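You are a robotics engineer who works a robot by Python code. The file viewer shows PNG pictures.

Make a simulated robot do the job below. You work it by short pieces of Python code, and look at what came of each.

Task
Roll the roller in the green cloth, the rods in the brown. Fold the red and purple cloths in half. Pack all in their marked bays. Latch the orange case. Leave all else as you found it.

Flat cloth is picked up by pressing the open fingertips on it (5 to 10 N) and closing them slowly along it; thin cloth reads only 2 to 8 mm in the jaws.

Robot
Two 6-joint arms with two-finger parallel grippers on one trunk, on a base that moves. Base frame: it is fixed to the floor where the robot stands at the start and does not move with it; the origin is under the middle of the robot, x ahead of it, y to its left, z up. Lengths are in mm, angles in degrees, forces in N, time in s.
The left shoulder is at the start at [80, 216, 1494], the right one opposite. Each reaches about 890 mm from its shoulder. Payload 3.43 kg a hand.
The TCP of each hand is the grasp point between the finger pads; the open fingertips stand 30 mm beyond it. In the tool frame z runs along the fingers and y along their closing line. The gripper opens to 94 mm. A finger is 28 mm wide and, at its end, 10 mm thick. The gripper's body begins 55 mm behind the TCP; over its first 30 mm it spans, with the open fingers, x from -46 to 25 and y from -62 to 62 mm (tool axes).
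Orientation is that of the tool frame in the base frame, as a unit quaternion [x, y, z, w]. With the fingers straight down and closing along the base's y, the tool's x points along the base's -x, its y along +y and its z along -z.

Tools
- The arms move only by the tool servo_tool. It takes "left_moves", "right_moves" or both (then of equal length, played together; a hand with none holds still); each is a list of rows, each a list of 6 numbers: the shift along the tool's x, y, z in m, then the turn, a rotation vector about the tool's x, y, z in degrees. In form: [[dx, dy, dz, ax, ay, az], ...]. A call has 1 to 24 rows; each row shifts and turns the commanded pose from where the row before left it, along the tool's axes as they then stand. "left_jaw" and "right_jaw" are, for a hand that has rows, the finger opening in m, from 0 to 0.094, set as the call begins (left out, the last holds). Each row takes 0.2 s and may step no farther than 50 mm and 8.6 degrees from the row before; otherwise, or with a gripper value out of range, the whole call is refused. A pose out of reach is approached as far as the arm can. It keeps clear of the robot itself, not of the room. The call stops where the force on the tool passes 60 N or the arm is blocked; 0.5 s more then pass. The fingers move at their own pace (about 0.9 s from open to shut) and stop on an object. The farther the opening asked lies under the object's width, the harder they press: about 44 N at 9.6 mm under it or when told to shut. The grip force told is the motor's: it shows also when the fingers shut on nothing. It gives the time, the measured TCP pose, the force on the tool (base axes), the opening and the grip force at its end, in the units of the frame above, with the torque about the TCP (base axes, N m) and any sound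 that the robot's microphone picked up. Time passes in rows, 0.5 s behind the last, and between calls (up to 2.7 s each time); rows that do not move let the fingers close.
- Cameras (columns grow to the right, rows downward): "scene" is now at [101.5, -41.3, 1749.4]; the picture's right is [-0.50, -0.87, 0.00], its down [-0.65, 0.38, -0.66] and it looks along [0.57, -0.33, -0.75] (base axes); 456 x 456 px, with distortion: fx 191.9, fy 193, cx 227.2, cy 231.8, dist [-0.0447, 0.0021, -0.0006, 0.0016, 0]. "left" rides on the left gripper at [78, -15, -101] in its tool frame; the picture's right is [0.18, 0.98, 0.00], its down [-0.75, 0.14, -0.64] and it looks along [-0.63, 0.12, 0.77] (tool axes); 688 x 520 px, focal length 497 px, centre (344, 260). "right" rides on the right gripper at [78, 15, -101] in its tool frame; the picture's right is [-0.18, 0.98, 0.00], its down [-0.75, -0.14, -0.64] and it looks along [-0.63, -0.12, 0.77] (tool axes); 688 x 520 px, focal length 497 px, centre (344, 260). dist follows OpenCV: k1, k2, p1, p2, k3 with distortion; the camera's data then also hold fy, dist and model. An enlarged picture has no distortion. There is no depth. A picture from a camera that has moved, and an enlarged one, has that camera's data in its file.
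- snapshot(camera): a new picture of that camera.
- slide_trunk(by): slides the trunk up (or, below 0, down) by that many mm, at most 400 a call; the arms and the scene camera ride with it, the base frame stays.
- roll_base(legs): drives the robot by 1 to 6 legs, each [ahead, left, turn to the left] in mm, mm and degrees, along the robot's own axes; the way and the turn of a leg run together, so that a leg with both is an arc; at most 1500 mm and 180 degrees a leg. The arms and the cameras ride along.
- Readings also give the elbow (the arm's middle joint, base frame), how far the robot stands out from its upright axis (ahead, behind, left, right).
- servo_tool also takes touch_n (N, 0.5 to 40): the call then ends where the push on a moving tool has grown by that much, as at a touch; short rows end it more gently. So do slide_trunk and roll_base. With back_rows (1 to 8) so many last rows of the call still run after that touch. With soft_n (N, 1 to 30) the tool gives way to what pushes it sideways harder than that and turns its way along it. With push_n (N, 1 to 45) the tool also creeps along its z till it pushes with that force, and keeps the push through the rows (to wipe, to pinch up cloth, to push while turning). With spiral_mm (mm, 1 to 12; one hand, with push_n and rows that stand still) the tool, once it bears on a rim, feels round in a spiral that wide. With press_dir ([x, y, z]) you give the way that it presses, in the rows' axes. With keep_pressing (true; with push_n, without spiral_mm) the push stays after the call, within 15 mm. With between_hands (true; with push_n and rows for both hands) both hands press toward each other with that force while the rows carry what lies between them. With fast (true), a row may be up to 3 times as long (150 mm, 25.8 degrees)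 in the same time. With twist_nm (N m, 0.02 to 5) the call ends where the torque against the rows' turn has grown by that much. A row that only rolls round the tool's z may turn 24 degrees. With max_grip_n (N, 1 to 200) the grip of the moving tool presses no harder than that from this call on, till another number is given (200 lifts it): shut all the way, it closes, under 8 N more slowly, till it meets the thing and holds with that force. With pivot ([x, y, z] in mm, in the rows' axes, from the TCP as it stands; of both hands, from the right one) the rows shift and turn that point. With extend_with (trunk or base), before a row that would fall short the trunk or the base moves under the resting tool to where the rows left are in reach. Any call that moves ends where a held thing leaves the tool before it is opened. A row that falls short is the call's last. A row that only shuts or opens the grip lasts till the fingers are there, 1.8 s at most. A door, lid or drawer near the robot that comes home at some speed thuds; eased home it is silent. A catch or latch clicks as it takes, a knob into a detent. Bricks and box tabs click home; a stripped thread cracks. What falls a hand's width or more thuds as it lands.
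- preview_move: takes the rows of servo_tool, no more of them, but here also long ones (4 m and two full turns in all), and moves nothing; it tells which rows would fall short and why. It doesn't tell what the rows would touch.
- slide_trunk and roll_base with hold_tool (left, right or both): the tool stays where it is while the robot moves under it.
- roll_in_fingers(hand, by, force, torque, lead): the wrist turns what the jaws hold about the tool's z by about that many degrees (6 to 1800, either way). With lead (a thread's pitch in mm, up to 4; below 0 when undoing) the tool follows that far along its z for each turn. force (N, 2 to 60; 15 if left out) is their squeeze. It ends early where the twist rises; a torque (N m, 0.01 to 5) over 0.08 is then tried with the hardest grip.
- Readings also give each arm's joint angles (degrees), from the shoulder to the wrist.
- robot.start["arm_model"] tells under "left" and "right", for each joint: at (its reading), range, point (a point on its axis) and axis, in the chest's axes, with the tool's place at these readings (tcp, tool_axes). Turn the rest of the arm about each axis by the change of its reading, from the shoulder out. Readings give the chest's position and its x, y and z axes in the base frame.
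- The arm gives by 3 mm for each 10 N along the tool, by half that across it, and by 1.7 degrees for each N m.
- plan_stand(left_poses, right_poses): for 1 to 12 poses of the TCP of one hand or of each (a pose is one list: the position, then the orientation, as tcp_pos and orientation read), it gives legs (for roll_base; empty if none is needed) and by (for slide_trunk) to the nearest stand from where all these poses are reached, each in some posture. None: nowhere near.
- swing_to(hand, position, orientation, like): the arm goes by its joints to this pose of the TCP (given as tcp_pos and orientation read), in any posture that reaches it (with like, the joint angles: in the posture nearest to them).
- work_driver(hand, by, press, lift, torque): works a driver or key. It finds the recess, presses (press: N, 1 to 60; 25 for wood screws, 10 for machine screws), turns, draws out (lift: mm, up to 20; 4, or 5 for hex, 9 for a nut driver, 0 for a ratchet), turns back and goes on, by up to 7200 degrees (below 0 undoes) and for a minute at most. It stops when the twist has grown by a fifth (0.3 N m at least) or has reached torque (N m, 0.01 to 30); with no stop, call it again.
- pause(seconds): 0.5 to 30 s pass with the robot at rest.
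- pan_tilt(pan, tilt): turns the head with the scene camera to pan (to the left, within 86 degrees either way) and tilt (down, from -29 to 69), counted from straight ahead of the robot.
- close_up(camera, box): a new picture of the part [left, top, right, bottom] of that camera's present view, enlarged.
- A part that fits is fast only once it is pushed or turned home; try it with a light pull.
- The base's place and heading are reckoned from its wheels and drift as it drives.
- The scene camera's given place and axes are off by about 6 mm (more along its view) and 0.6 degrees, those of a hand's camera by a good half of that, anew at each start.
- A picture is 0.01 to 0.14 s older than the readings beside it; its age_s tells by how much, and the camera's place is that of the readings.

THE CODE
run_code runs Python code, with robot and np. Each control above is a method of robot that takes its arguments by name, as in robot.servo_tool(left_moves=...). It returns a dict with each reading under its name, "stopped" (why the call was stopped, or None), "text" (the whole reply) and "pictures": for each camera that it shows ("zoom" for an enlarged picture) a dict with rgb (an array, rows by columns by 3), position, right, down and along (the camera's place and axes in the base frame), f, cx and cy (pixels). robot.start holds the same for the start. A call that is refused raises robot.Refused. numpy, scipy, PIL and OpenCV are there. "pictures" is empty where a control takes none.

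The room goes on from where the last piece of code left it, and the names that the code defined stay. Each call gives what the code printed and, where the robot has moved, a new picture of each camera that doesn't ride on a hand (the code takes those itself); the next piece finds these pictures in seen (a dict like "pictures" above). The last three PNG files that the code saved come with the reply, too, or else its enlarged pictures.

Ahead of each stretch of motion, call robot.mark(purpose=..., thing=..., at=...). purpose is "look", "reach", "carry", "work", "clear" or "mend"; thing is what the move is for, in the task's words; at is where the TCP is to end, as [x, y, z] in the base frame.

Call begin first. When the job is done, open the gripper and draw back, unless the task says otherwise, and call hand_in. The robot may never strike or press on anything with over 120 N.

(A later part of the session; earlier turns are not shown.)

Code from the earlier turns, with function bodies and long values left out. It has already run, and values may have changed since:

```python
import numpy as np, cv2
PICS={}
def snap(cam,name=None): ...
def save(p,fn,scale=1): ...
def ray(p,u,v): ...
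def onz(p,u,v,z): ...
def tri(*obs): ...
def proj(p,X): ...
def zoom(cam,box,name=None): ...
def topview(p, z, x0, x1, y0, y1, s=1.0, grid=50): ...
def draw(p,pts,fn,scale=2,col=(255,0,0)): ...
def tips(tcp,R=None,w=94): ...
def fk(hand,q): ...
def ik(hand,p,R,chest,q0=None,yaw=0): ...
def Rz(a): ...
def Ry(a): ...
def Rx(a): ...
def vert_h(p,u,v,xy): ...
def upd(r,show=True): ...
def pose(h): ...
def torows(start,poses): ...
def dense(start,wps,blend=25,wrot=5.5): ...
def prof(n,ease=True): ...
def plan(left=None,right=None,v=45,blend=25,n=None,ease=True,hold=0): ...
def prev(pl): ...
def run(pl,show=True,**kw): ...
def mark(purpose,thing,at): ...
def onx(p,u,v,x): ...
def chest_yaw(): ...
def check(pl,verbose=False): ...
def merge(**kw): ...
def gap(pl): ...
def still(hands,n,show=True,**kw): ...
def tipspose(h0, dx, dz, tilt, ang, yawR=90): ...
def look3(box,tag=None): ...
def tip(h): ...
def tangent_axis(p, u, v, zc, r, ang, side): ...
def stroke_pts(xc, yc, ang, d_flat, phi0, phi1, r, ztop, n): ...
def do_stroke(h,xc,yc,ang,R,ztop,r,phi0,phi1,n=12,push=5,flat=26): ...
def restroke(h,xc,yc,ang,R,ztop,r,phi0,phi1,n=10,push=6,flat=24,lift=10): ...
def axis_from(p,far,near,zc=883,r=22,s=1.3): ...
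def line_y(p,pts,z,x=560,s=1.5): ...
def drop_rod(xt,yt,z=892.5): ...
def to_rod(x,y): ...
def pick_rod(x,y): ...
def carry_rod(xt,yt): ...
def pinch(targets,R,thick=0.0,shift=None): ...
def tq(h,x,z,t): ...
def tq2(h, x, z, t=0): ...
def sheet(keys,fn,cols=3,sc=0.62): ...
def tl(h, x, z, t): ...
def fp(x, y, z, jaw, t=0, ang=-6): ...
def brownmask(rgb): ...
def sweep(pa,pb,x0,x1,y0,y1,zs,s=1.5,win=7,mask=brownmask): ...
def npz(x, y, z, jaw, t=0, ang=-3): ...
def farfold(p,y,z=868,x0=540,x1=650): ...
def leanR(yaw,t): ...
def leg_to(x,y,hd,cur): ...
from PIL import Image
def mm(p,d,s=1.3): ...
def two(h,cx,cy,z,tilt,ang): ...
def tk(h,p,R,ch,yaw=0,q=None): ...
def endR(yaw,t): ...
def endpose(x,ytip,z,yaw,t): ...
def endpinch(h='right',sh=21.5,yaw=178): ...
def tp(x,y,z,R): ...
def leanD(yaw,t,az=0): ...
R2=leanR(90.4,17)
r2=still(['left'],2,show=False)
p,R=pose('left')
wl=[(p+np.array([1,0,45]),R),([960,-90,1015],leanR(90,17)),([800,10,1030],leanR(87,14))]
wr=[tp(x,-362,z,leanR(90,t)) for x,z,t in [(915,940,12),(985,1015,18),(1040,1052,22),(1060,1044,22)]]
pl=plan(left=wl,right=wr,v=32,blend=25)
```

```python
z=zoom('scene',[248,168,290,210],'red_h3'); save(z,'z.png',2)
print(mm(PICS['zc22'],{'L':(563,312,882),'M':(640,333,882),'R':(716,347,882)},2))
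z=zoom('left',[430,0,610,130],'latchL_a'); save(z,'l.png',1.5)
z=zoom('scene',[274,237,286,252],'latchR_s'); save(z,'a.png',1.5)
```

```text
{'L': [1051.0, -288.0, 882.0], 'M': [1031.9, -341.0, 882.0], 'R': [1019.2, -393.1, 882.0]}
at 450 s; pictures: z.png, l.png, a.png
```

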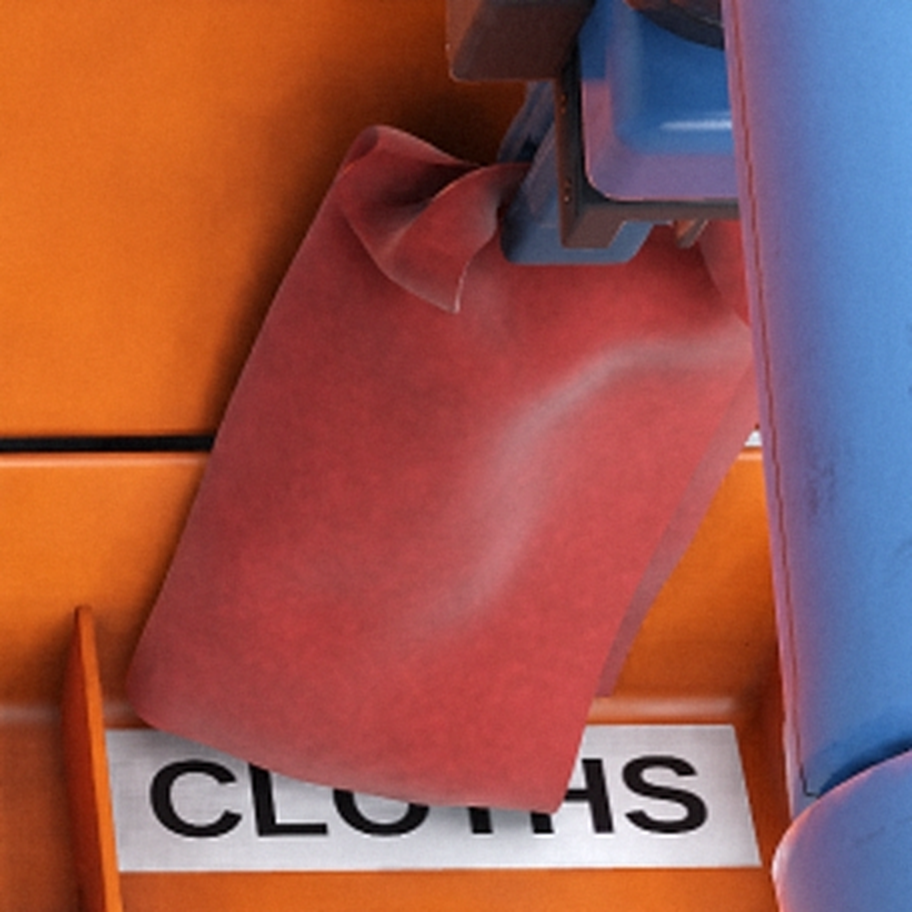

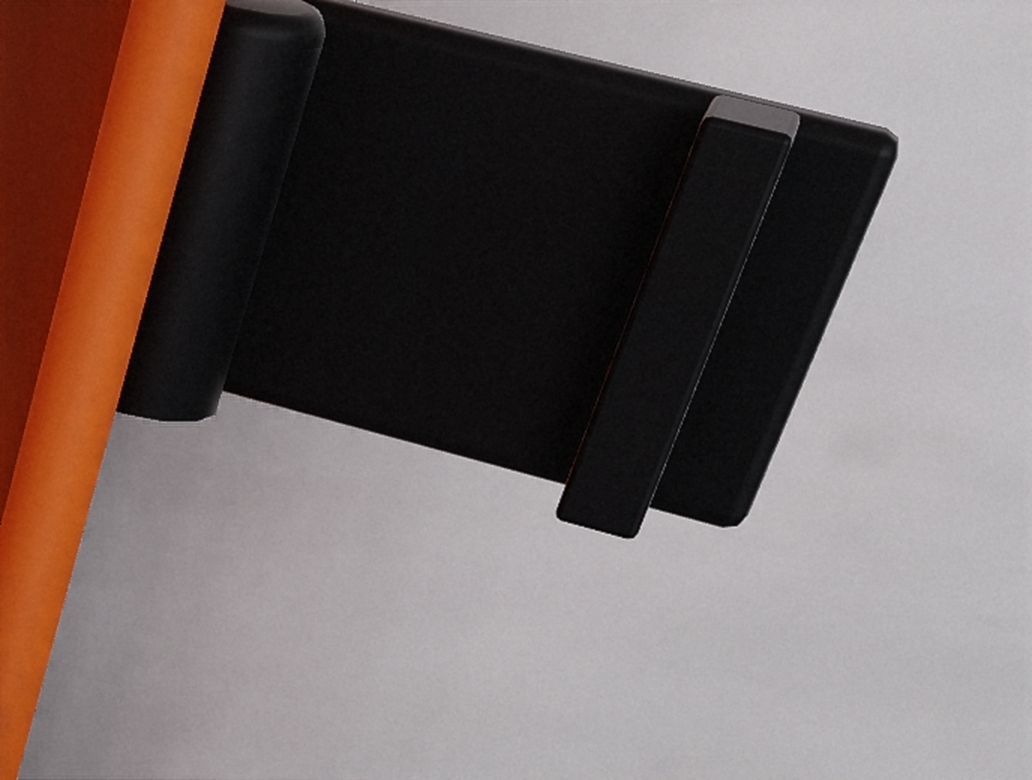

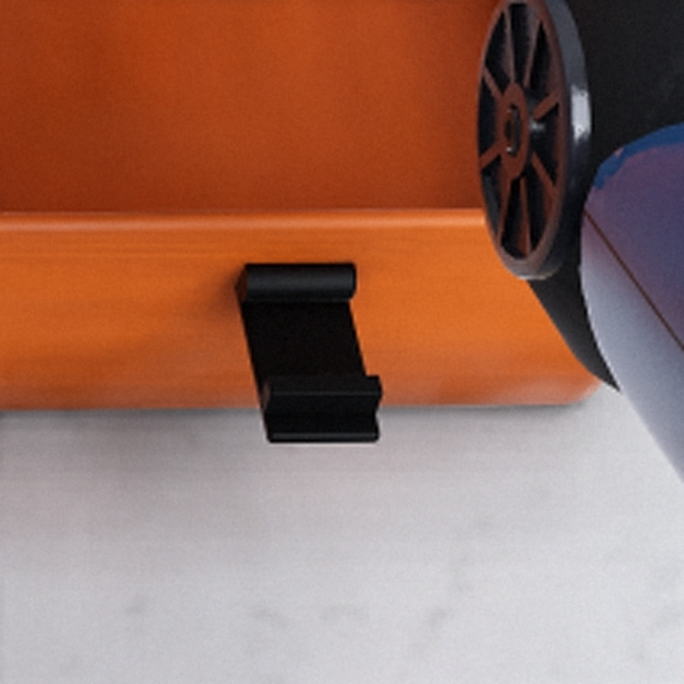

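```python
wr=[tp(x,y,z,leanR(90,t)) for x,y,z,t in [(1040,-364,1035,22),(1000,-366,1021,21),(960,-366,991,18),(922,-365,946,14),(899,-364,905,10),(888,-364,877,8)]]
pl=plan(right=wr,v=22,blend=15)
print(len(pl['right'])); check(pl)
r=run(pl)
z=zoom('scene',[245,195,290,240],'red_b2'); save(z,'z.png',2)
save(snap('right','rc23'),'r.png',1.3)
```

```text
13
right rows 13 ik worst 0.0 elbow min z 1125 end q [  1.  21.   0.  73.   0. -86. -91.]
t 452.9 stopped None
  left [799.9, 9.3, 1030.4] F [-1.8, -1.5, -1.8] w 65.9 g 0.0 q [-9.5, 8.6, 0.0, 112.5, -1.8, -107.1, 95.8]
  right [884.3, -365.1, 905.6] F [-0.3, 1.1, 2.0] w 6.0 g 34.2 q [0.8, 21.0, 0.0, 72.8, -0.1, -85.7, -91.2]
  > right joints allow a turn about the tool's z of: [260.0, -80.0]
  base [294.5, -136.4, -0.4] chest [293.0, -138.9, 1449.9]
at 453 s; pictures: scene, z.png, r.png
```

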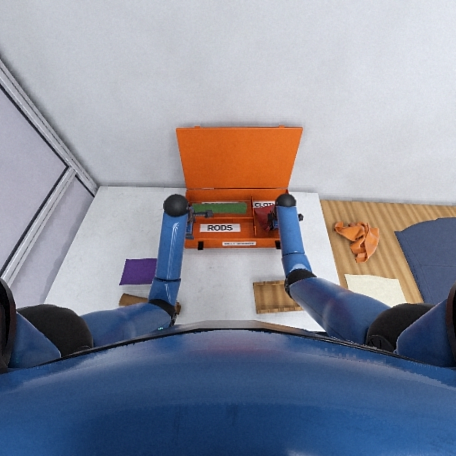

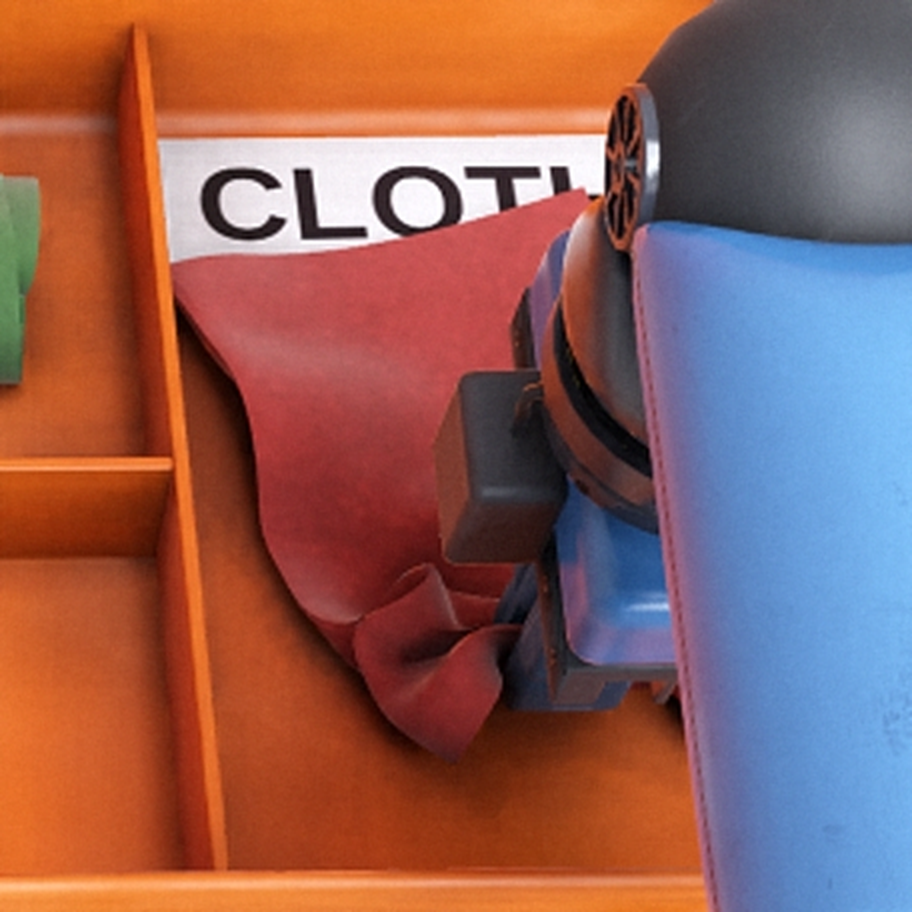

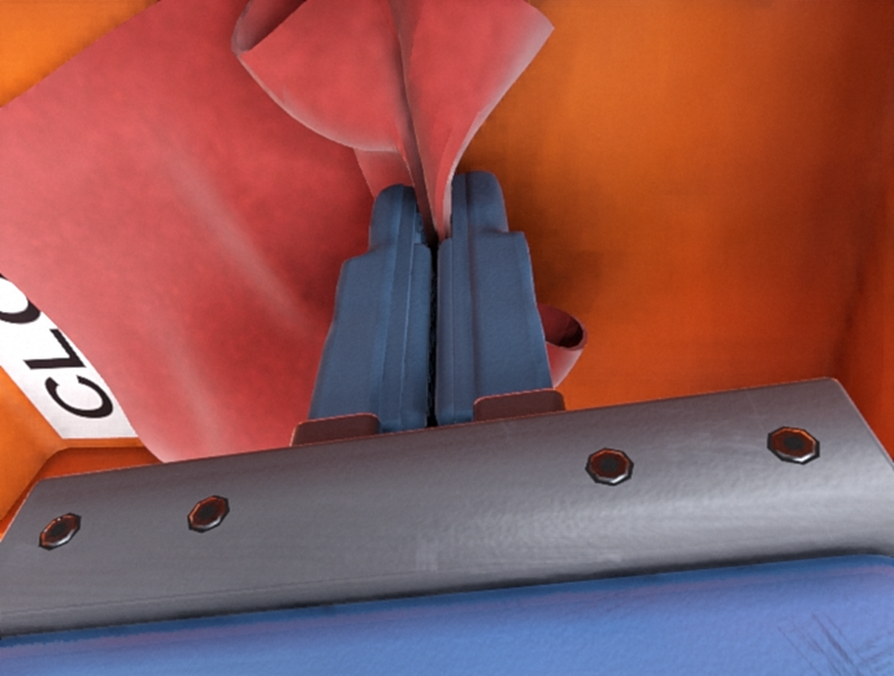

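```python
mark('carry','red cloth',tp(886,-347,874,leanR(95,4))[0])
r=run(plan(right=[tp(885,-355,880,leanR(93,6)),tp(886,-347,874,leanR(95,4))],n=3),show=False)
mark('clear','red cloth',[858,-350,960])
r=run({'right':[tp(886-28*k,-347-2*k,874+9*k,leanR(95,4-4*k)) for k in (0.15,0.55,1,1)]},right_jaw=0.066)
z=zoom('scene',[245,195,290,240],'red_b3'); save(z,'z.png',2)
save(snap('right','rc24'),'r.png',1.3)
```

```text
t 455.1 stopped None
  left [800.2, 9.3, 1030.3] F [-1.4, -1.5, -1.9] w 65.9 g 0.0 q [-9.5, 8.6, 0.0, 112.5, -1.8, -107.1, 95.8]
  right [858.6, -349.7, 912.1] F [1.7, 0.8, 0.2] w 65.3 g 0.1 q [-0.7, 21.7, 0.0, 73.3, 0.4, -95.4, -94.7]
  > right joints allow a turn about the tool's z of: [260.0, -70.0]
  base [294.5, -136.4, -0.4] chest [293.4, -138.9, 1449.9]
at 455 s; pictures: scene, z.png, r.png
```

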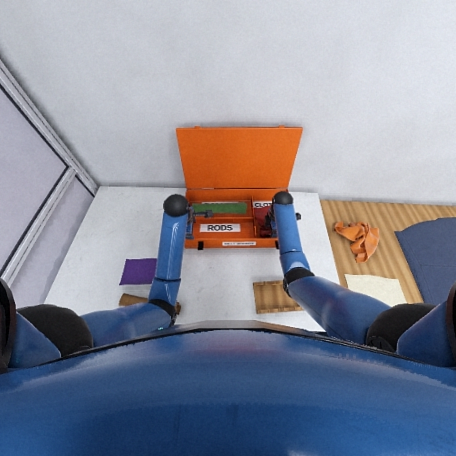

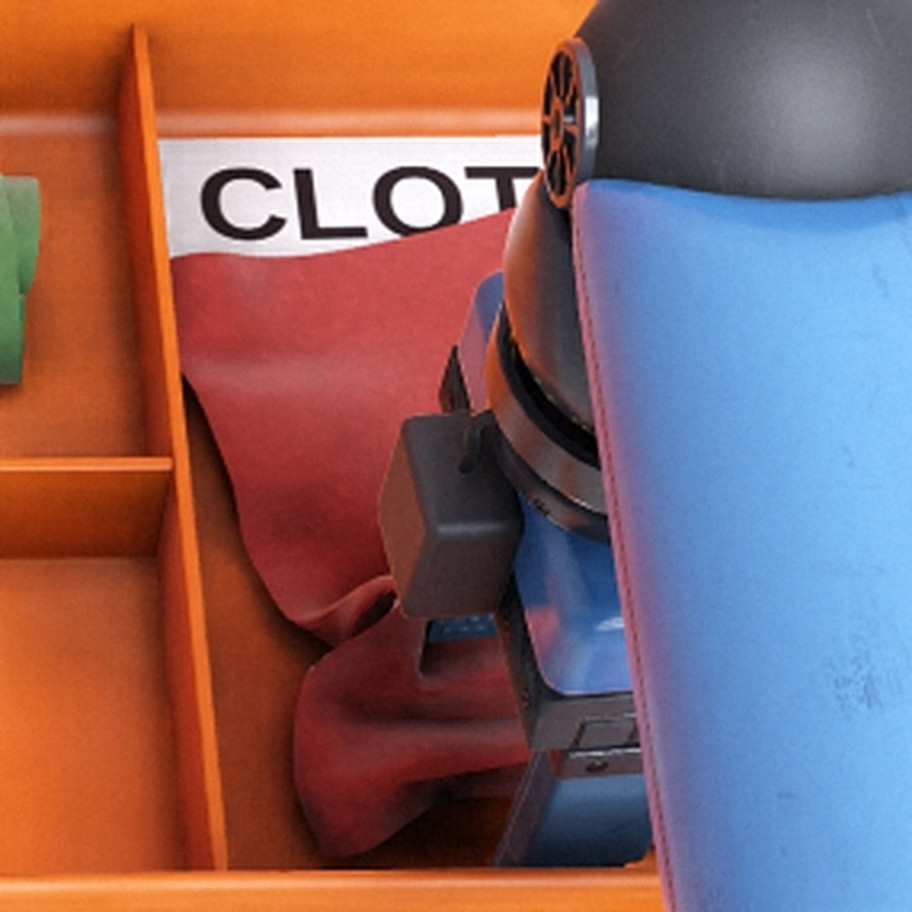

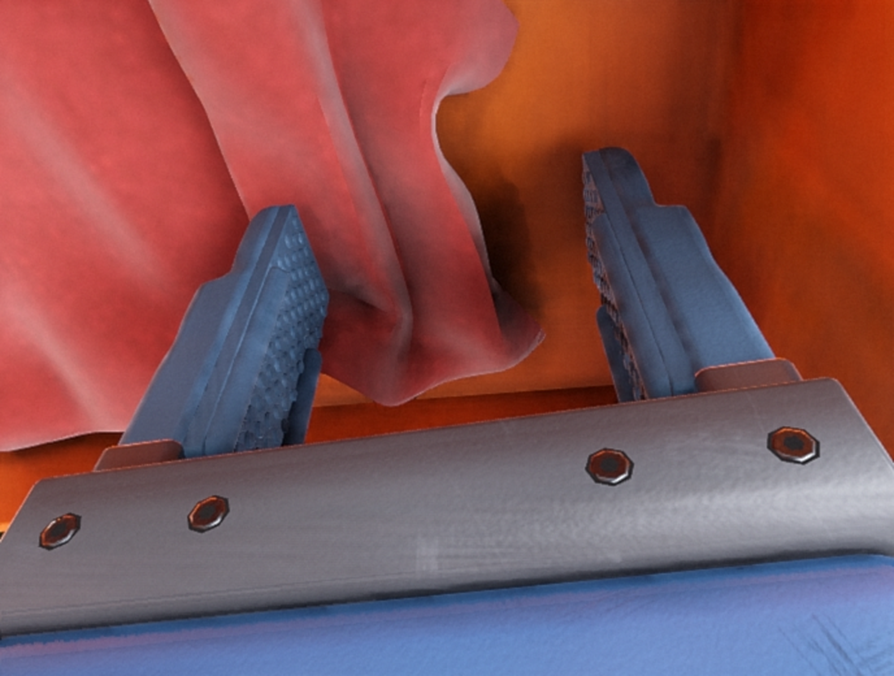

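```python
r=run(plan(right=[tp(856,-352,915,leanR(94,0)),tp(858,-372,965,leanR(92,3))],v=35))
z=zoom('scene',[245,195,290,240],'red_b4'); save(z,'z.png',2)
save(snap('right','rc25'),'r.png',1.3)
```

```text
t 456.5 stopped None
  left [800.0, 9.2, 1030.3] F [-1.1, -1.2, -1.5] w 65.9 g 0.1 q [-9.5, 8.6, 0.0, 112.5, -1.7, -107.1, 95.8]
  right [855.8, -372.0, 994.8] F [-1.5, 2.7, -0.2] w 65.3 g 0.0 q [1.8, 20.7, 0.0, 89.7, 0.0, -107.4, -94.0]
  > right joints allow a turn about the tool's z of: [260.0, -70.0]
  base [294.5, -136.4, -0.4] chest [293.2, -139.1, 1449.9]
at 456 s; pictures: scene, z.png, r.png
```

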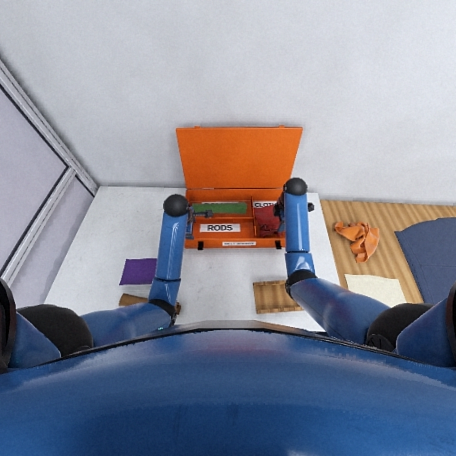

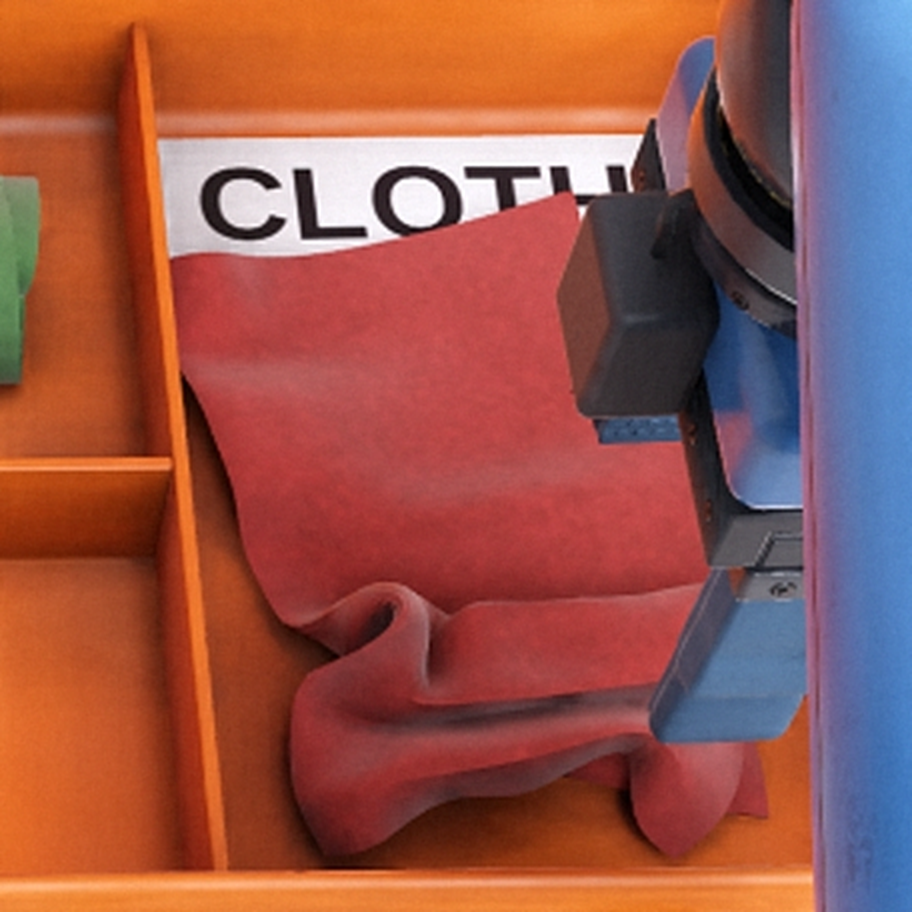

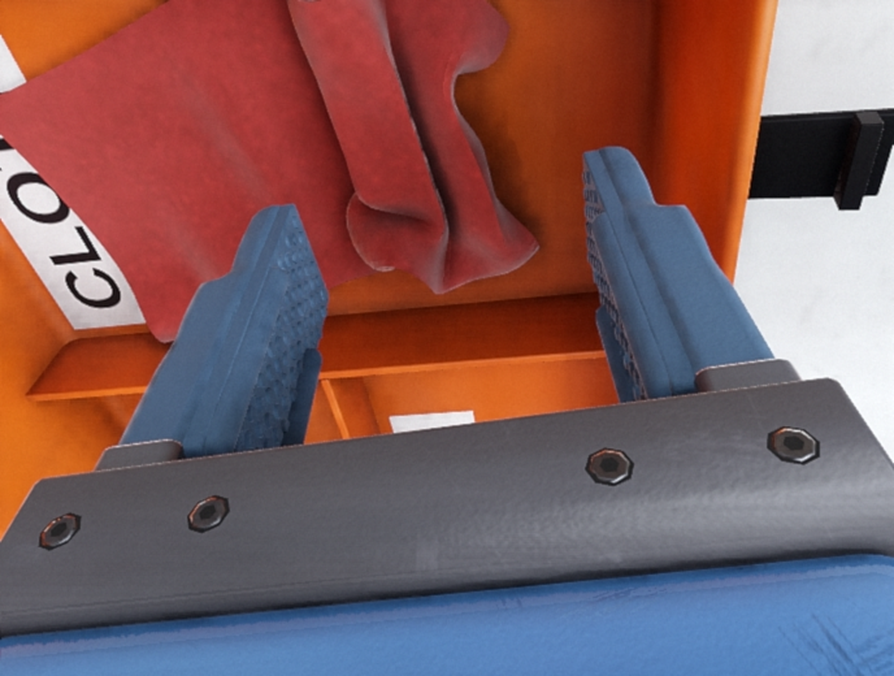

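```python
z2=zoom('right',[200,0,450,250],'red_r4'); save(z2,'r.png',1.5)
a=topview(PICS['rc25'],870,790,1060,-460,-260,3,grid=25); b=topview(PICS['red_b4'],870,790,1060,-460,-260,3,grid=25)
Image.fromarray(np.hstack([a,b])).save('t.png')
S=PICS['red_b4']; RC=PICS['rc25']
for k,(a,b) in {'creasecorner':((335,856),(539,245)),'pleatTopLeft':((385,583),(347,215)),'crest_left':((418,700),(437,228)),'valleyL':((300,700),(440,293)),'farR':((570,192),(2,93))}.items():
    X,e=tri((S,a[0]/2,a[1]/2),(RC,b[0]/1.3,b[1]/1.3)); print(k,X.round(1),e)
```

```text
creasecorner [ 834.6 -308.7  869.7] [0.0, 0.0]
pleatTopLeft [ 911.7 -329.5  867.6] [1.8, 1.8]
crest_left [ 871.5 -329.7  882.9] [1.1, 1.1]
valleyL [ 873.6 -300.7  882.8] [2.8, 2.8]
farR [1036.4 -392.1  859.8] [5.3, 5.3]
at 456 s; pictures: r.png, t.png
```

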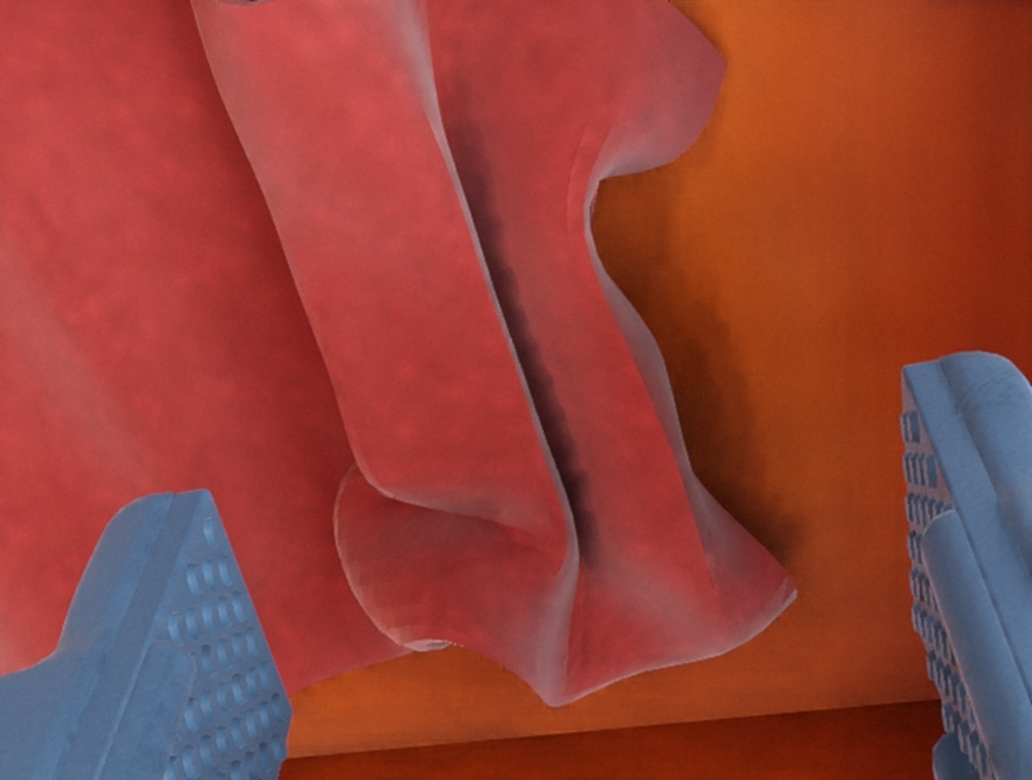

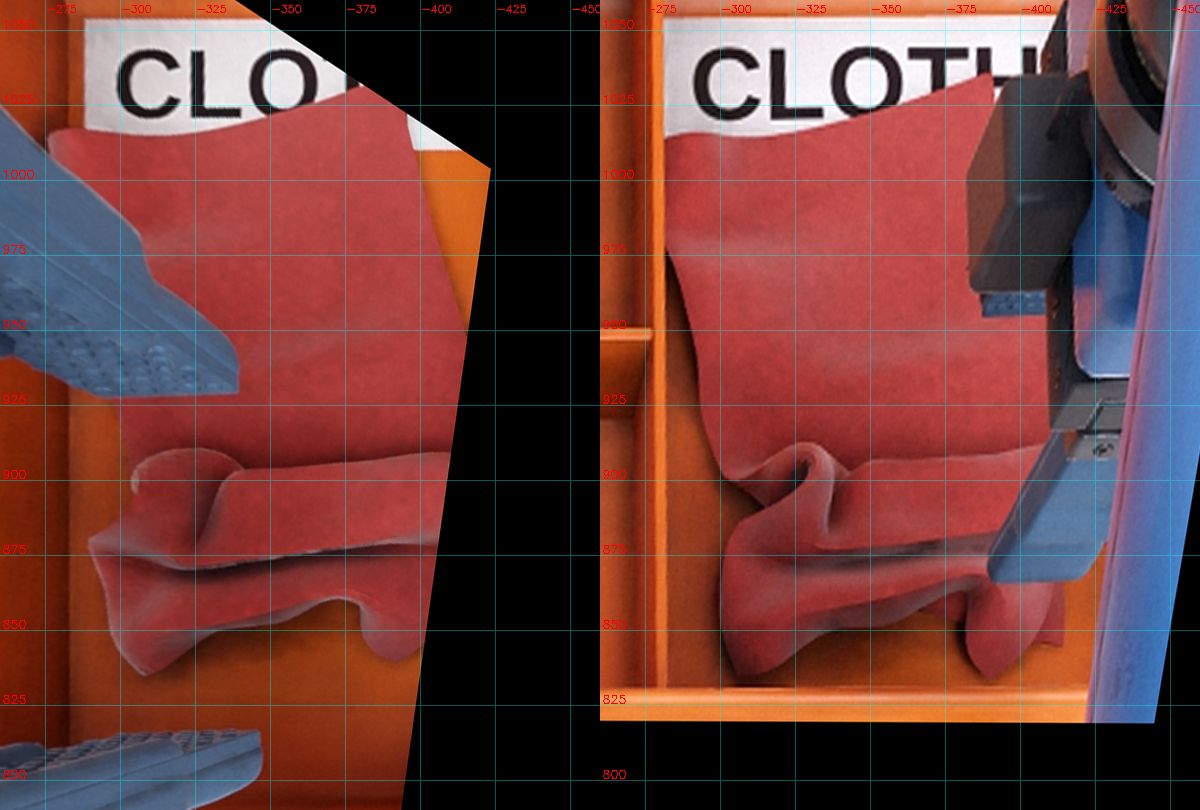

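```python
mark('mend','red cloth',tp(986,-338,869,leanR(92,11))[0])
Rm=leanR(92,9)
pl=plan(right=[tp(930,-335,925,Rm),tp(946,-327,890,Rm),tp(946,-327,872,Rm)],v=40,blend=20)
check(pl); r=run(pl,right_jaw=0.0,show=False)
r=still(['right'],3,push_n=4,show=False); t0=tip('right'); print(t0,r['right_force'])
pl=plan(right=[tp(t0[0]+40,t0[1]-12,t0[2],leanR(90,11))],n=5,ease=False)
check(pl); r=run(pl,push_n=4); print(tip('right'))
z=zoom('scene',[245,195,290,240],'red_b5'); save(z,'z.png',2)
save(snap('right','rc26'),'r.png',1.3)
```

```text
right rows 5 ik worst 0.0 elbow min z 1128 end q [ -3.  32.   0.  54.  -0. -77. -89.]
[ 946.8 -326.9  871.3] [-0.1, 0.2, 4.4]
right rows 5 ik worst 0.0 elbow min z 1169 end q [ -2.  41.   0.  37.  -0. -67. -88.]
t 461.0 stopped None
  left [800.2, 9.4, 1030.3] F [-1.5, -0.9, -2.0] w 65.9 g 0.1 q [-9.5, 8.6, 0.0, 112.5, -1.8, -107.1, 95.8]
  right [981.3, -339.1, 902.8] F [-0.8, 2.5, 0.6] w 2.2 g 27.0 q [-1.8, 41.3, 0.0, 37.6, -0.2, -68.3, -88.6]
  > right joints allow a turn about the tool's z of: [260.0, -80.0]
  base [294.5, -136.4, -0.4] chest [293.4, -138.8, 1449.9]
[ 986.8 -339.   873.3]
at 461 s; pictures: scene, z.png, r.png
```

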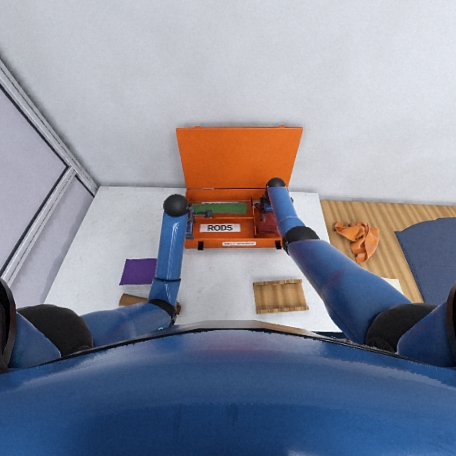

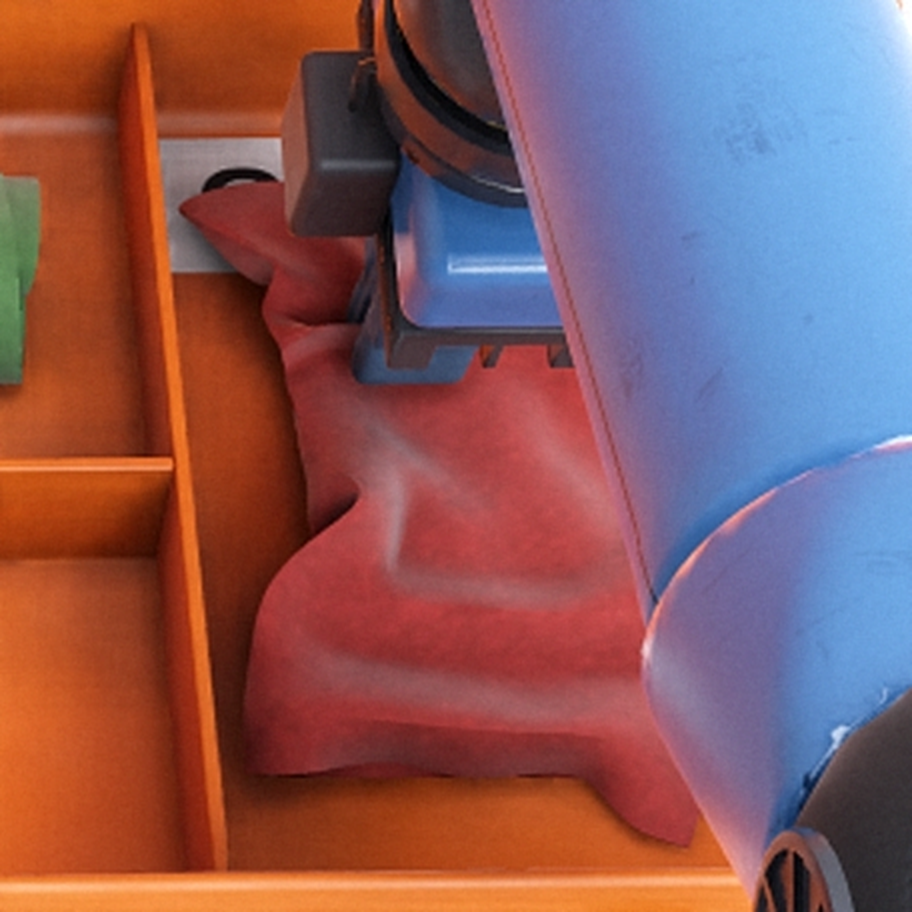

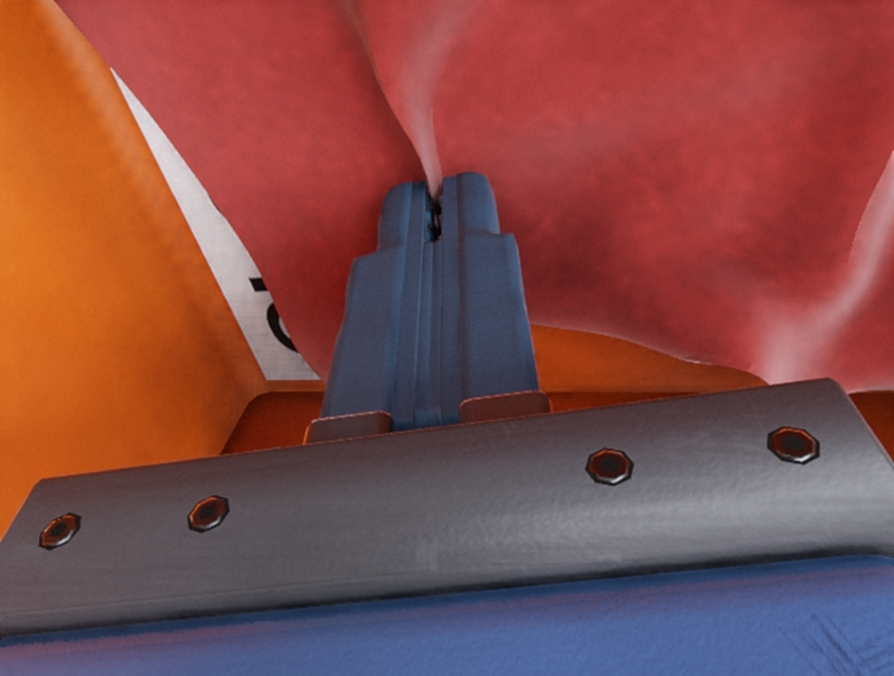

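```python
t0=tip('right'); R=pose('right')[1]
r=run({'right':[tp(t0[0],t0[1],t0[2]+dz,leanR(90,t)) for dz,t in ((-1,9),(0,8),(6,8))]},right_jaw=0.030,show=False)
r=run(plan(right=[tp(t0[0]-3,t0[1],905,leanR(90,8)),tp(900,-345,935,leanR(90,0)),tp(868,-345,930,leanR(90,-4))],v=40,blend=20))
z=zoom('scene',[245,195,290,240],'red_b6'); save(z,'z.png',2)
save(snap('right','rc27'),'r.png',1.3)
a=topview(PICS['rc27'],870,790,1070,-460,-260,3,grid=25); b=topview(PICS['red_b6'],870,790,1070,-460,-260,3,grid=25)
Image.fromarray(np.hstack([a,b])).save('t.png')
```

```text
t 463.5 stopped None
  left [799.9, 9.4, 1030.4] F [-1.9, -0.2, -1.9] w 65.9 g 0.0 q [-9.5, 8.6, 0.0, 112.5, -1.8, -107.1, 95.8]
  right [869.8, -344.4, 959.7] F [1.9, 0.7, 1.5] w 30.2 g 0.0 q [-1.5, 26.1, 0.0, 74.7, -0.1, -104.7, -89.1]
  > right joints allow a turn about the tool's z of: [260.0, -80.0]
  base [294.5, -136.4, -0.4] chest [293.0, -138.8, 1449.9]
at 463 s; pictures: scene, z.png, r.png, t.png
```

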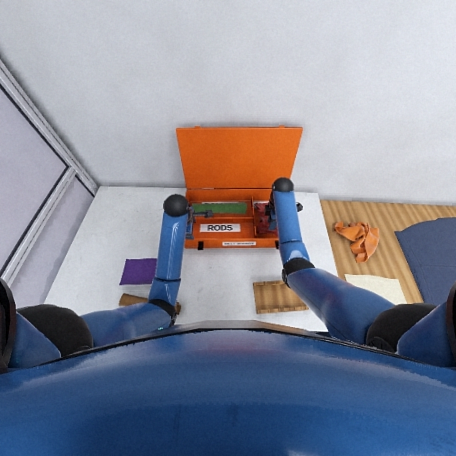

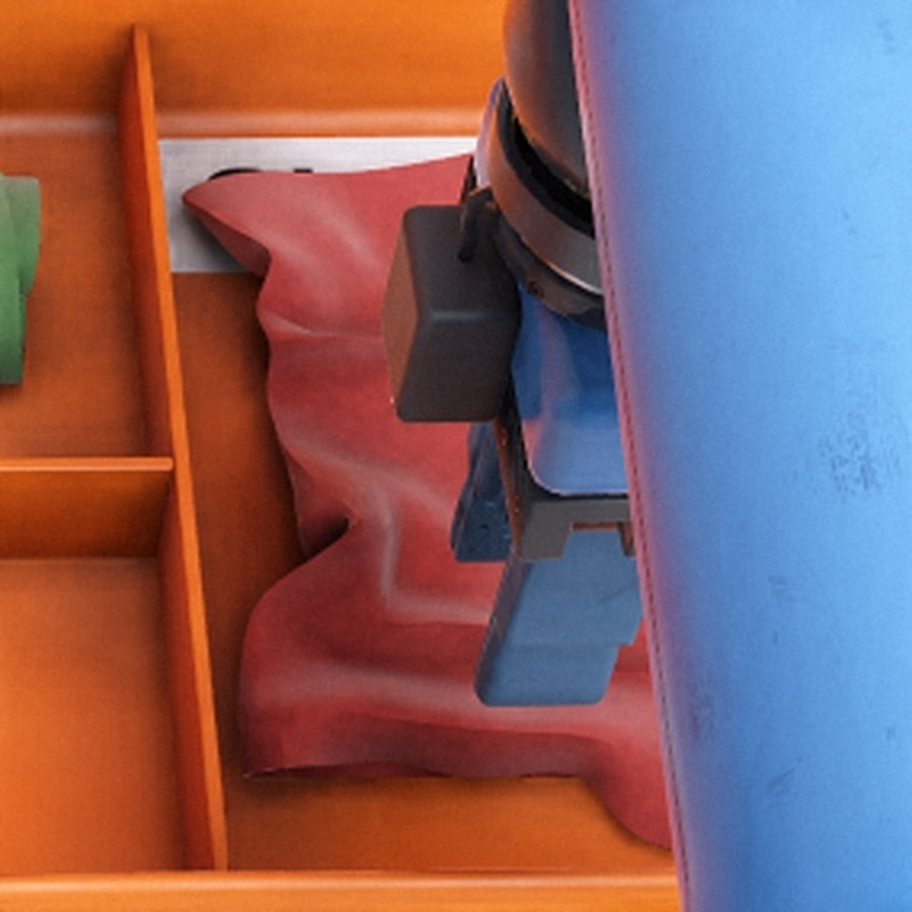

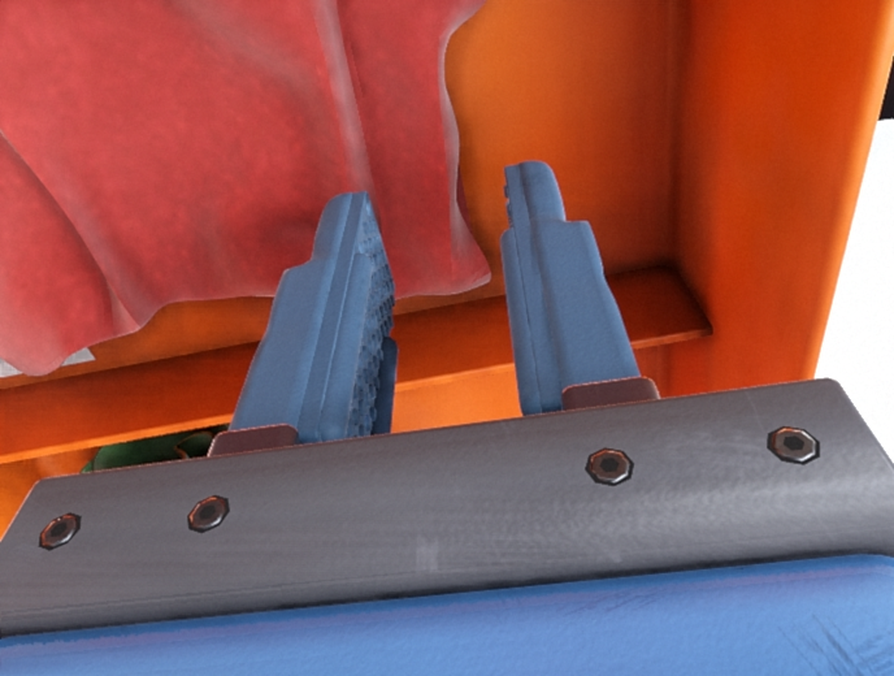

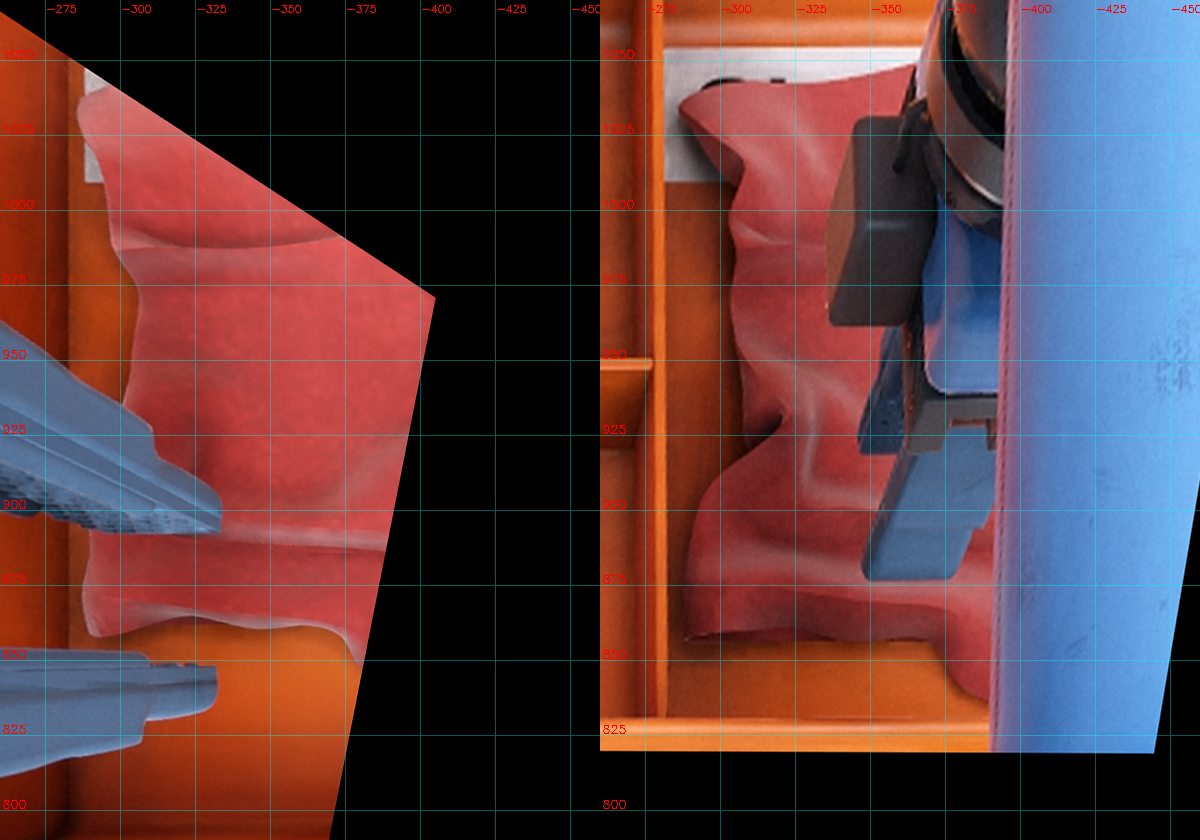

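```python
Rv=leanR(90,0)
pl=plan(right=[tp(908,-323,905,Rv),tp(910,-322,871,Rv)],v=30,blend=20)
r=run(pl,right_jaw=0.052,show=False)
r=still(['right'],3,push_n=6,show=False); t0=tip('right'); print(t0,r['right_force'])
r=run({'right':[tp(t0[0]-21*k,t0[1],t0[2],Rv) for k in (0.5,1,1)]},push_n=6,right_jaw=0.094); print(tip('right'))
z=zoom('scene',[245,195,290,240],'red_b7'); save(z,'z.png',2)
save(snap('right','rc28'),'r.png',1.3)
```

```text
[ 910.3 -322.4  868.9] [-0.5, 1.5, 3.2]
t 466.8 stopped None
  left [799.9, 9.3, 1030.4] F [-1.8, 0.3, -1.0] w 65.9 g 0.1 q [-9.5, 8.6, 0.0, 112.5, -1.8, -107.1, 95.8]
  right [889.4, -322.4, 898.6] F [0.0, 0.9, 1.0] w 94.0 g 0.3 q [-3.8, 28.0, 0.0, 60.8, 0.1, -89.1, -86.2]
  > right joints allow a turn about the tool's z of: [250.0, -80.0]
  base [294.5, -136.4, -0.4] chest [293.1, -138.9, 1449.9]
[ 889.2 -322.3  868.6]
at 467 s; pictures: scene, z.png, r.png
```

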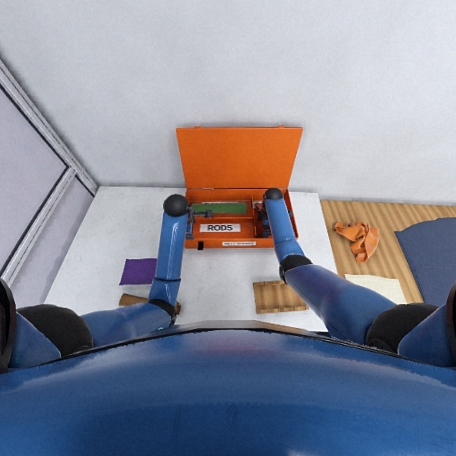

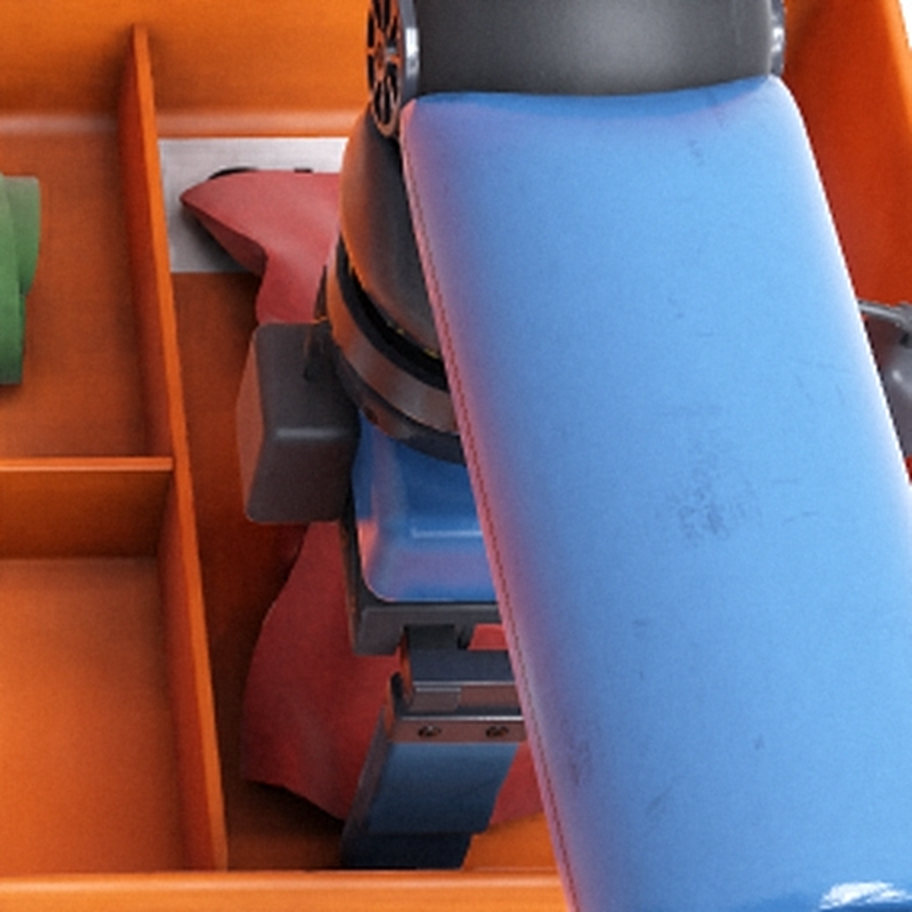

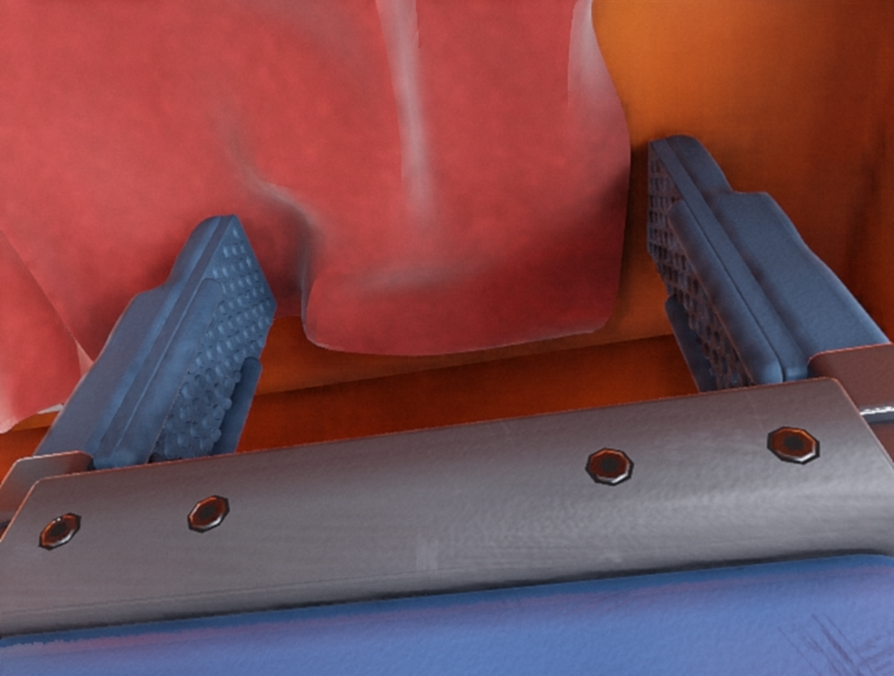

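```python
r=run({'right':[tp(889,-322,882,Rv),tp(890,-322,897,Rv)]},show=False)
r=run({'right':[tp(900,-321,899,Rv),tp(910,-320,897,Rv),tp(911,-320,880,Rv),tp(911,-320,868,Rv)]},right_jaw=0.052,show=False)
r=still(['right'],4,push_n=9,show=False); t0=tip('right'); print(t0,r['right_force'],r['right_torque'])
save(snap('right','rc29'),'l.png',1.3)
r=run({'right':[tp(t0[0]-21*k,t0[1],t0[2],Rv) for k in (0.5,1,1)]},push_n=9,right_jaw=0.094); print(tip('right'))
z=zoom('scene',[245,195,290,240],'red_b8'); save(z,'z.png',2)
save(snap('right','rc30'),'r.png',1.3)
```

```text
[ 911.3 -320.3  867.6] [0.2, 0.5, 8.7] [-0.1, 0.32, 0.2]
t 471.3 stopped None
  left [800.0, 9.5, 1030.4] F [-1.1, 1.0, -1.9] w 65.9 g 0.0 q [-9.5, 8.6, 0.0, 112.5, -1.8, -107.1, 95.8]
  right [891.4, -320.1, 897.0] F [0.2, 0.8, 6.3] w 93.6 g 0.1 q [-4.0, 28.0, 0.0, 60.5, 0.2, -88.2, -86.1]
  > right joints allow a turn about the tool's z of: [250.0, -80.0]
  base [294.5, -136.4, -0.4] chest [293.1, -138.7, 1449.9]
[ 891.6 -320.   867. ]
at 471 s; pictures: scene, l.png, z.png, r.png
```

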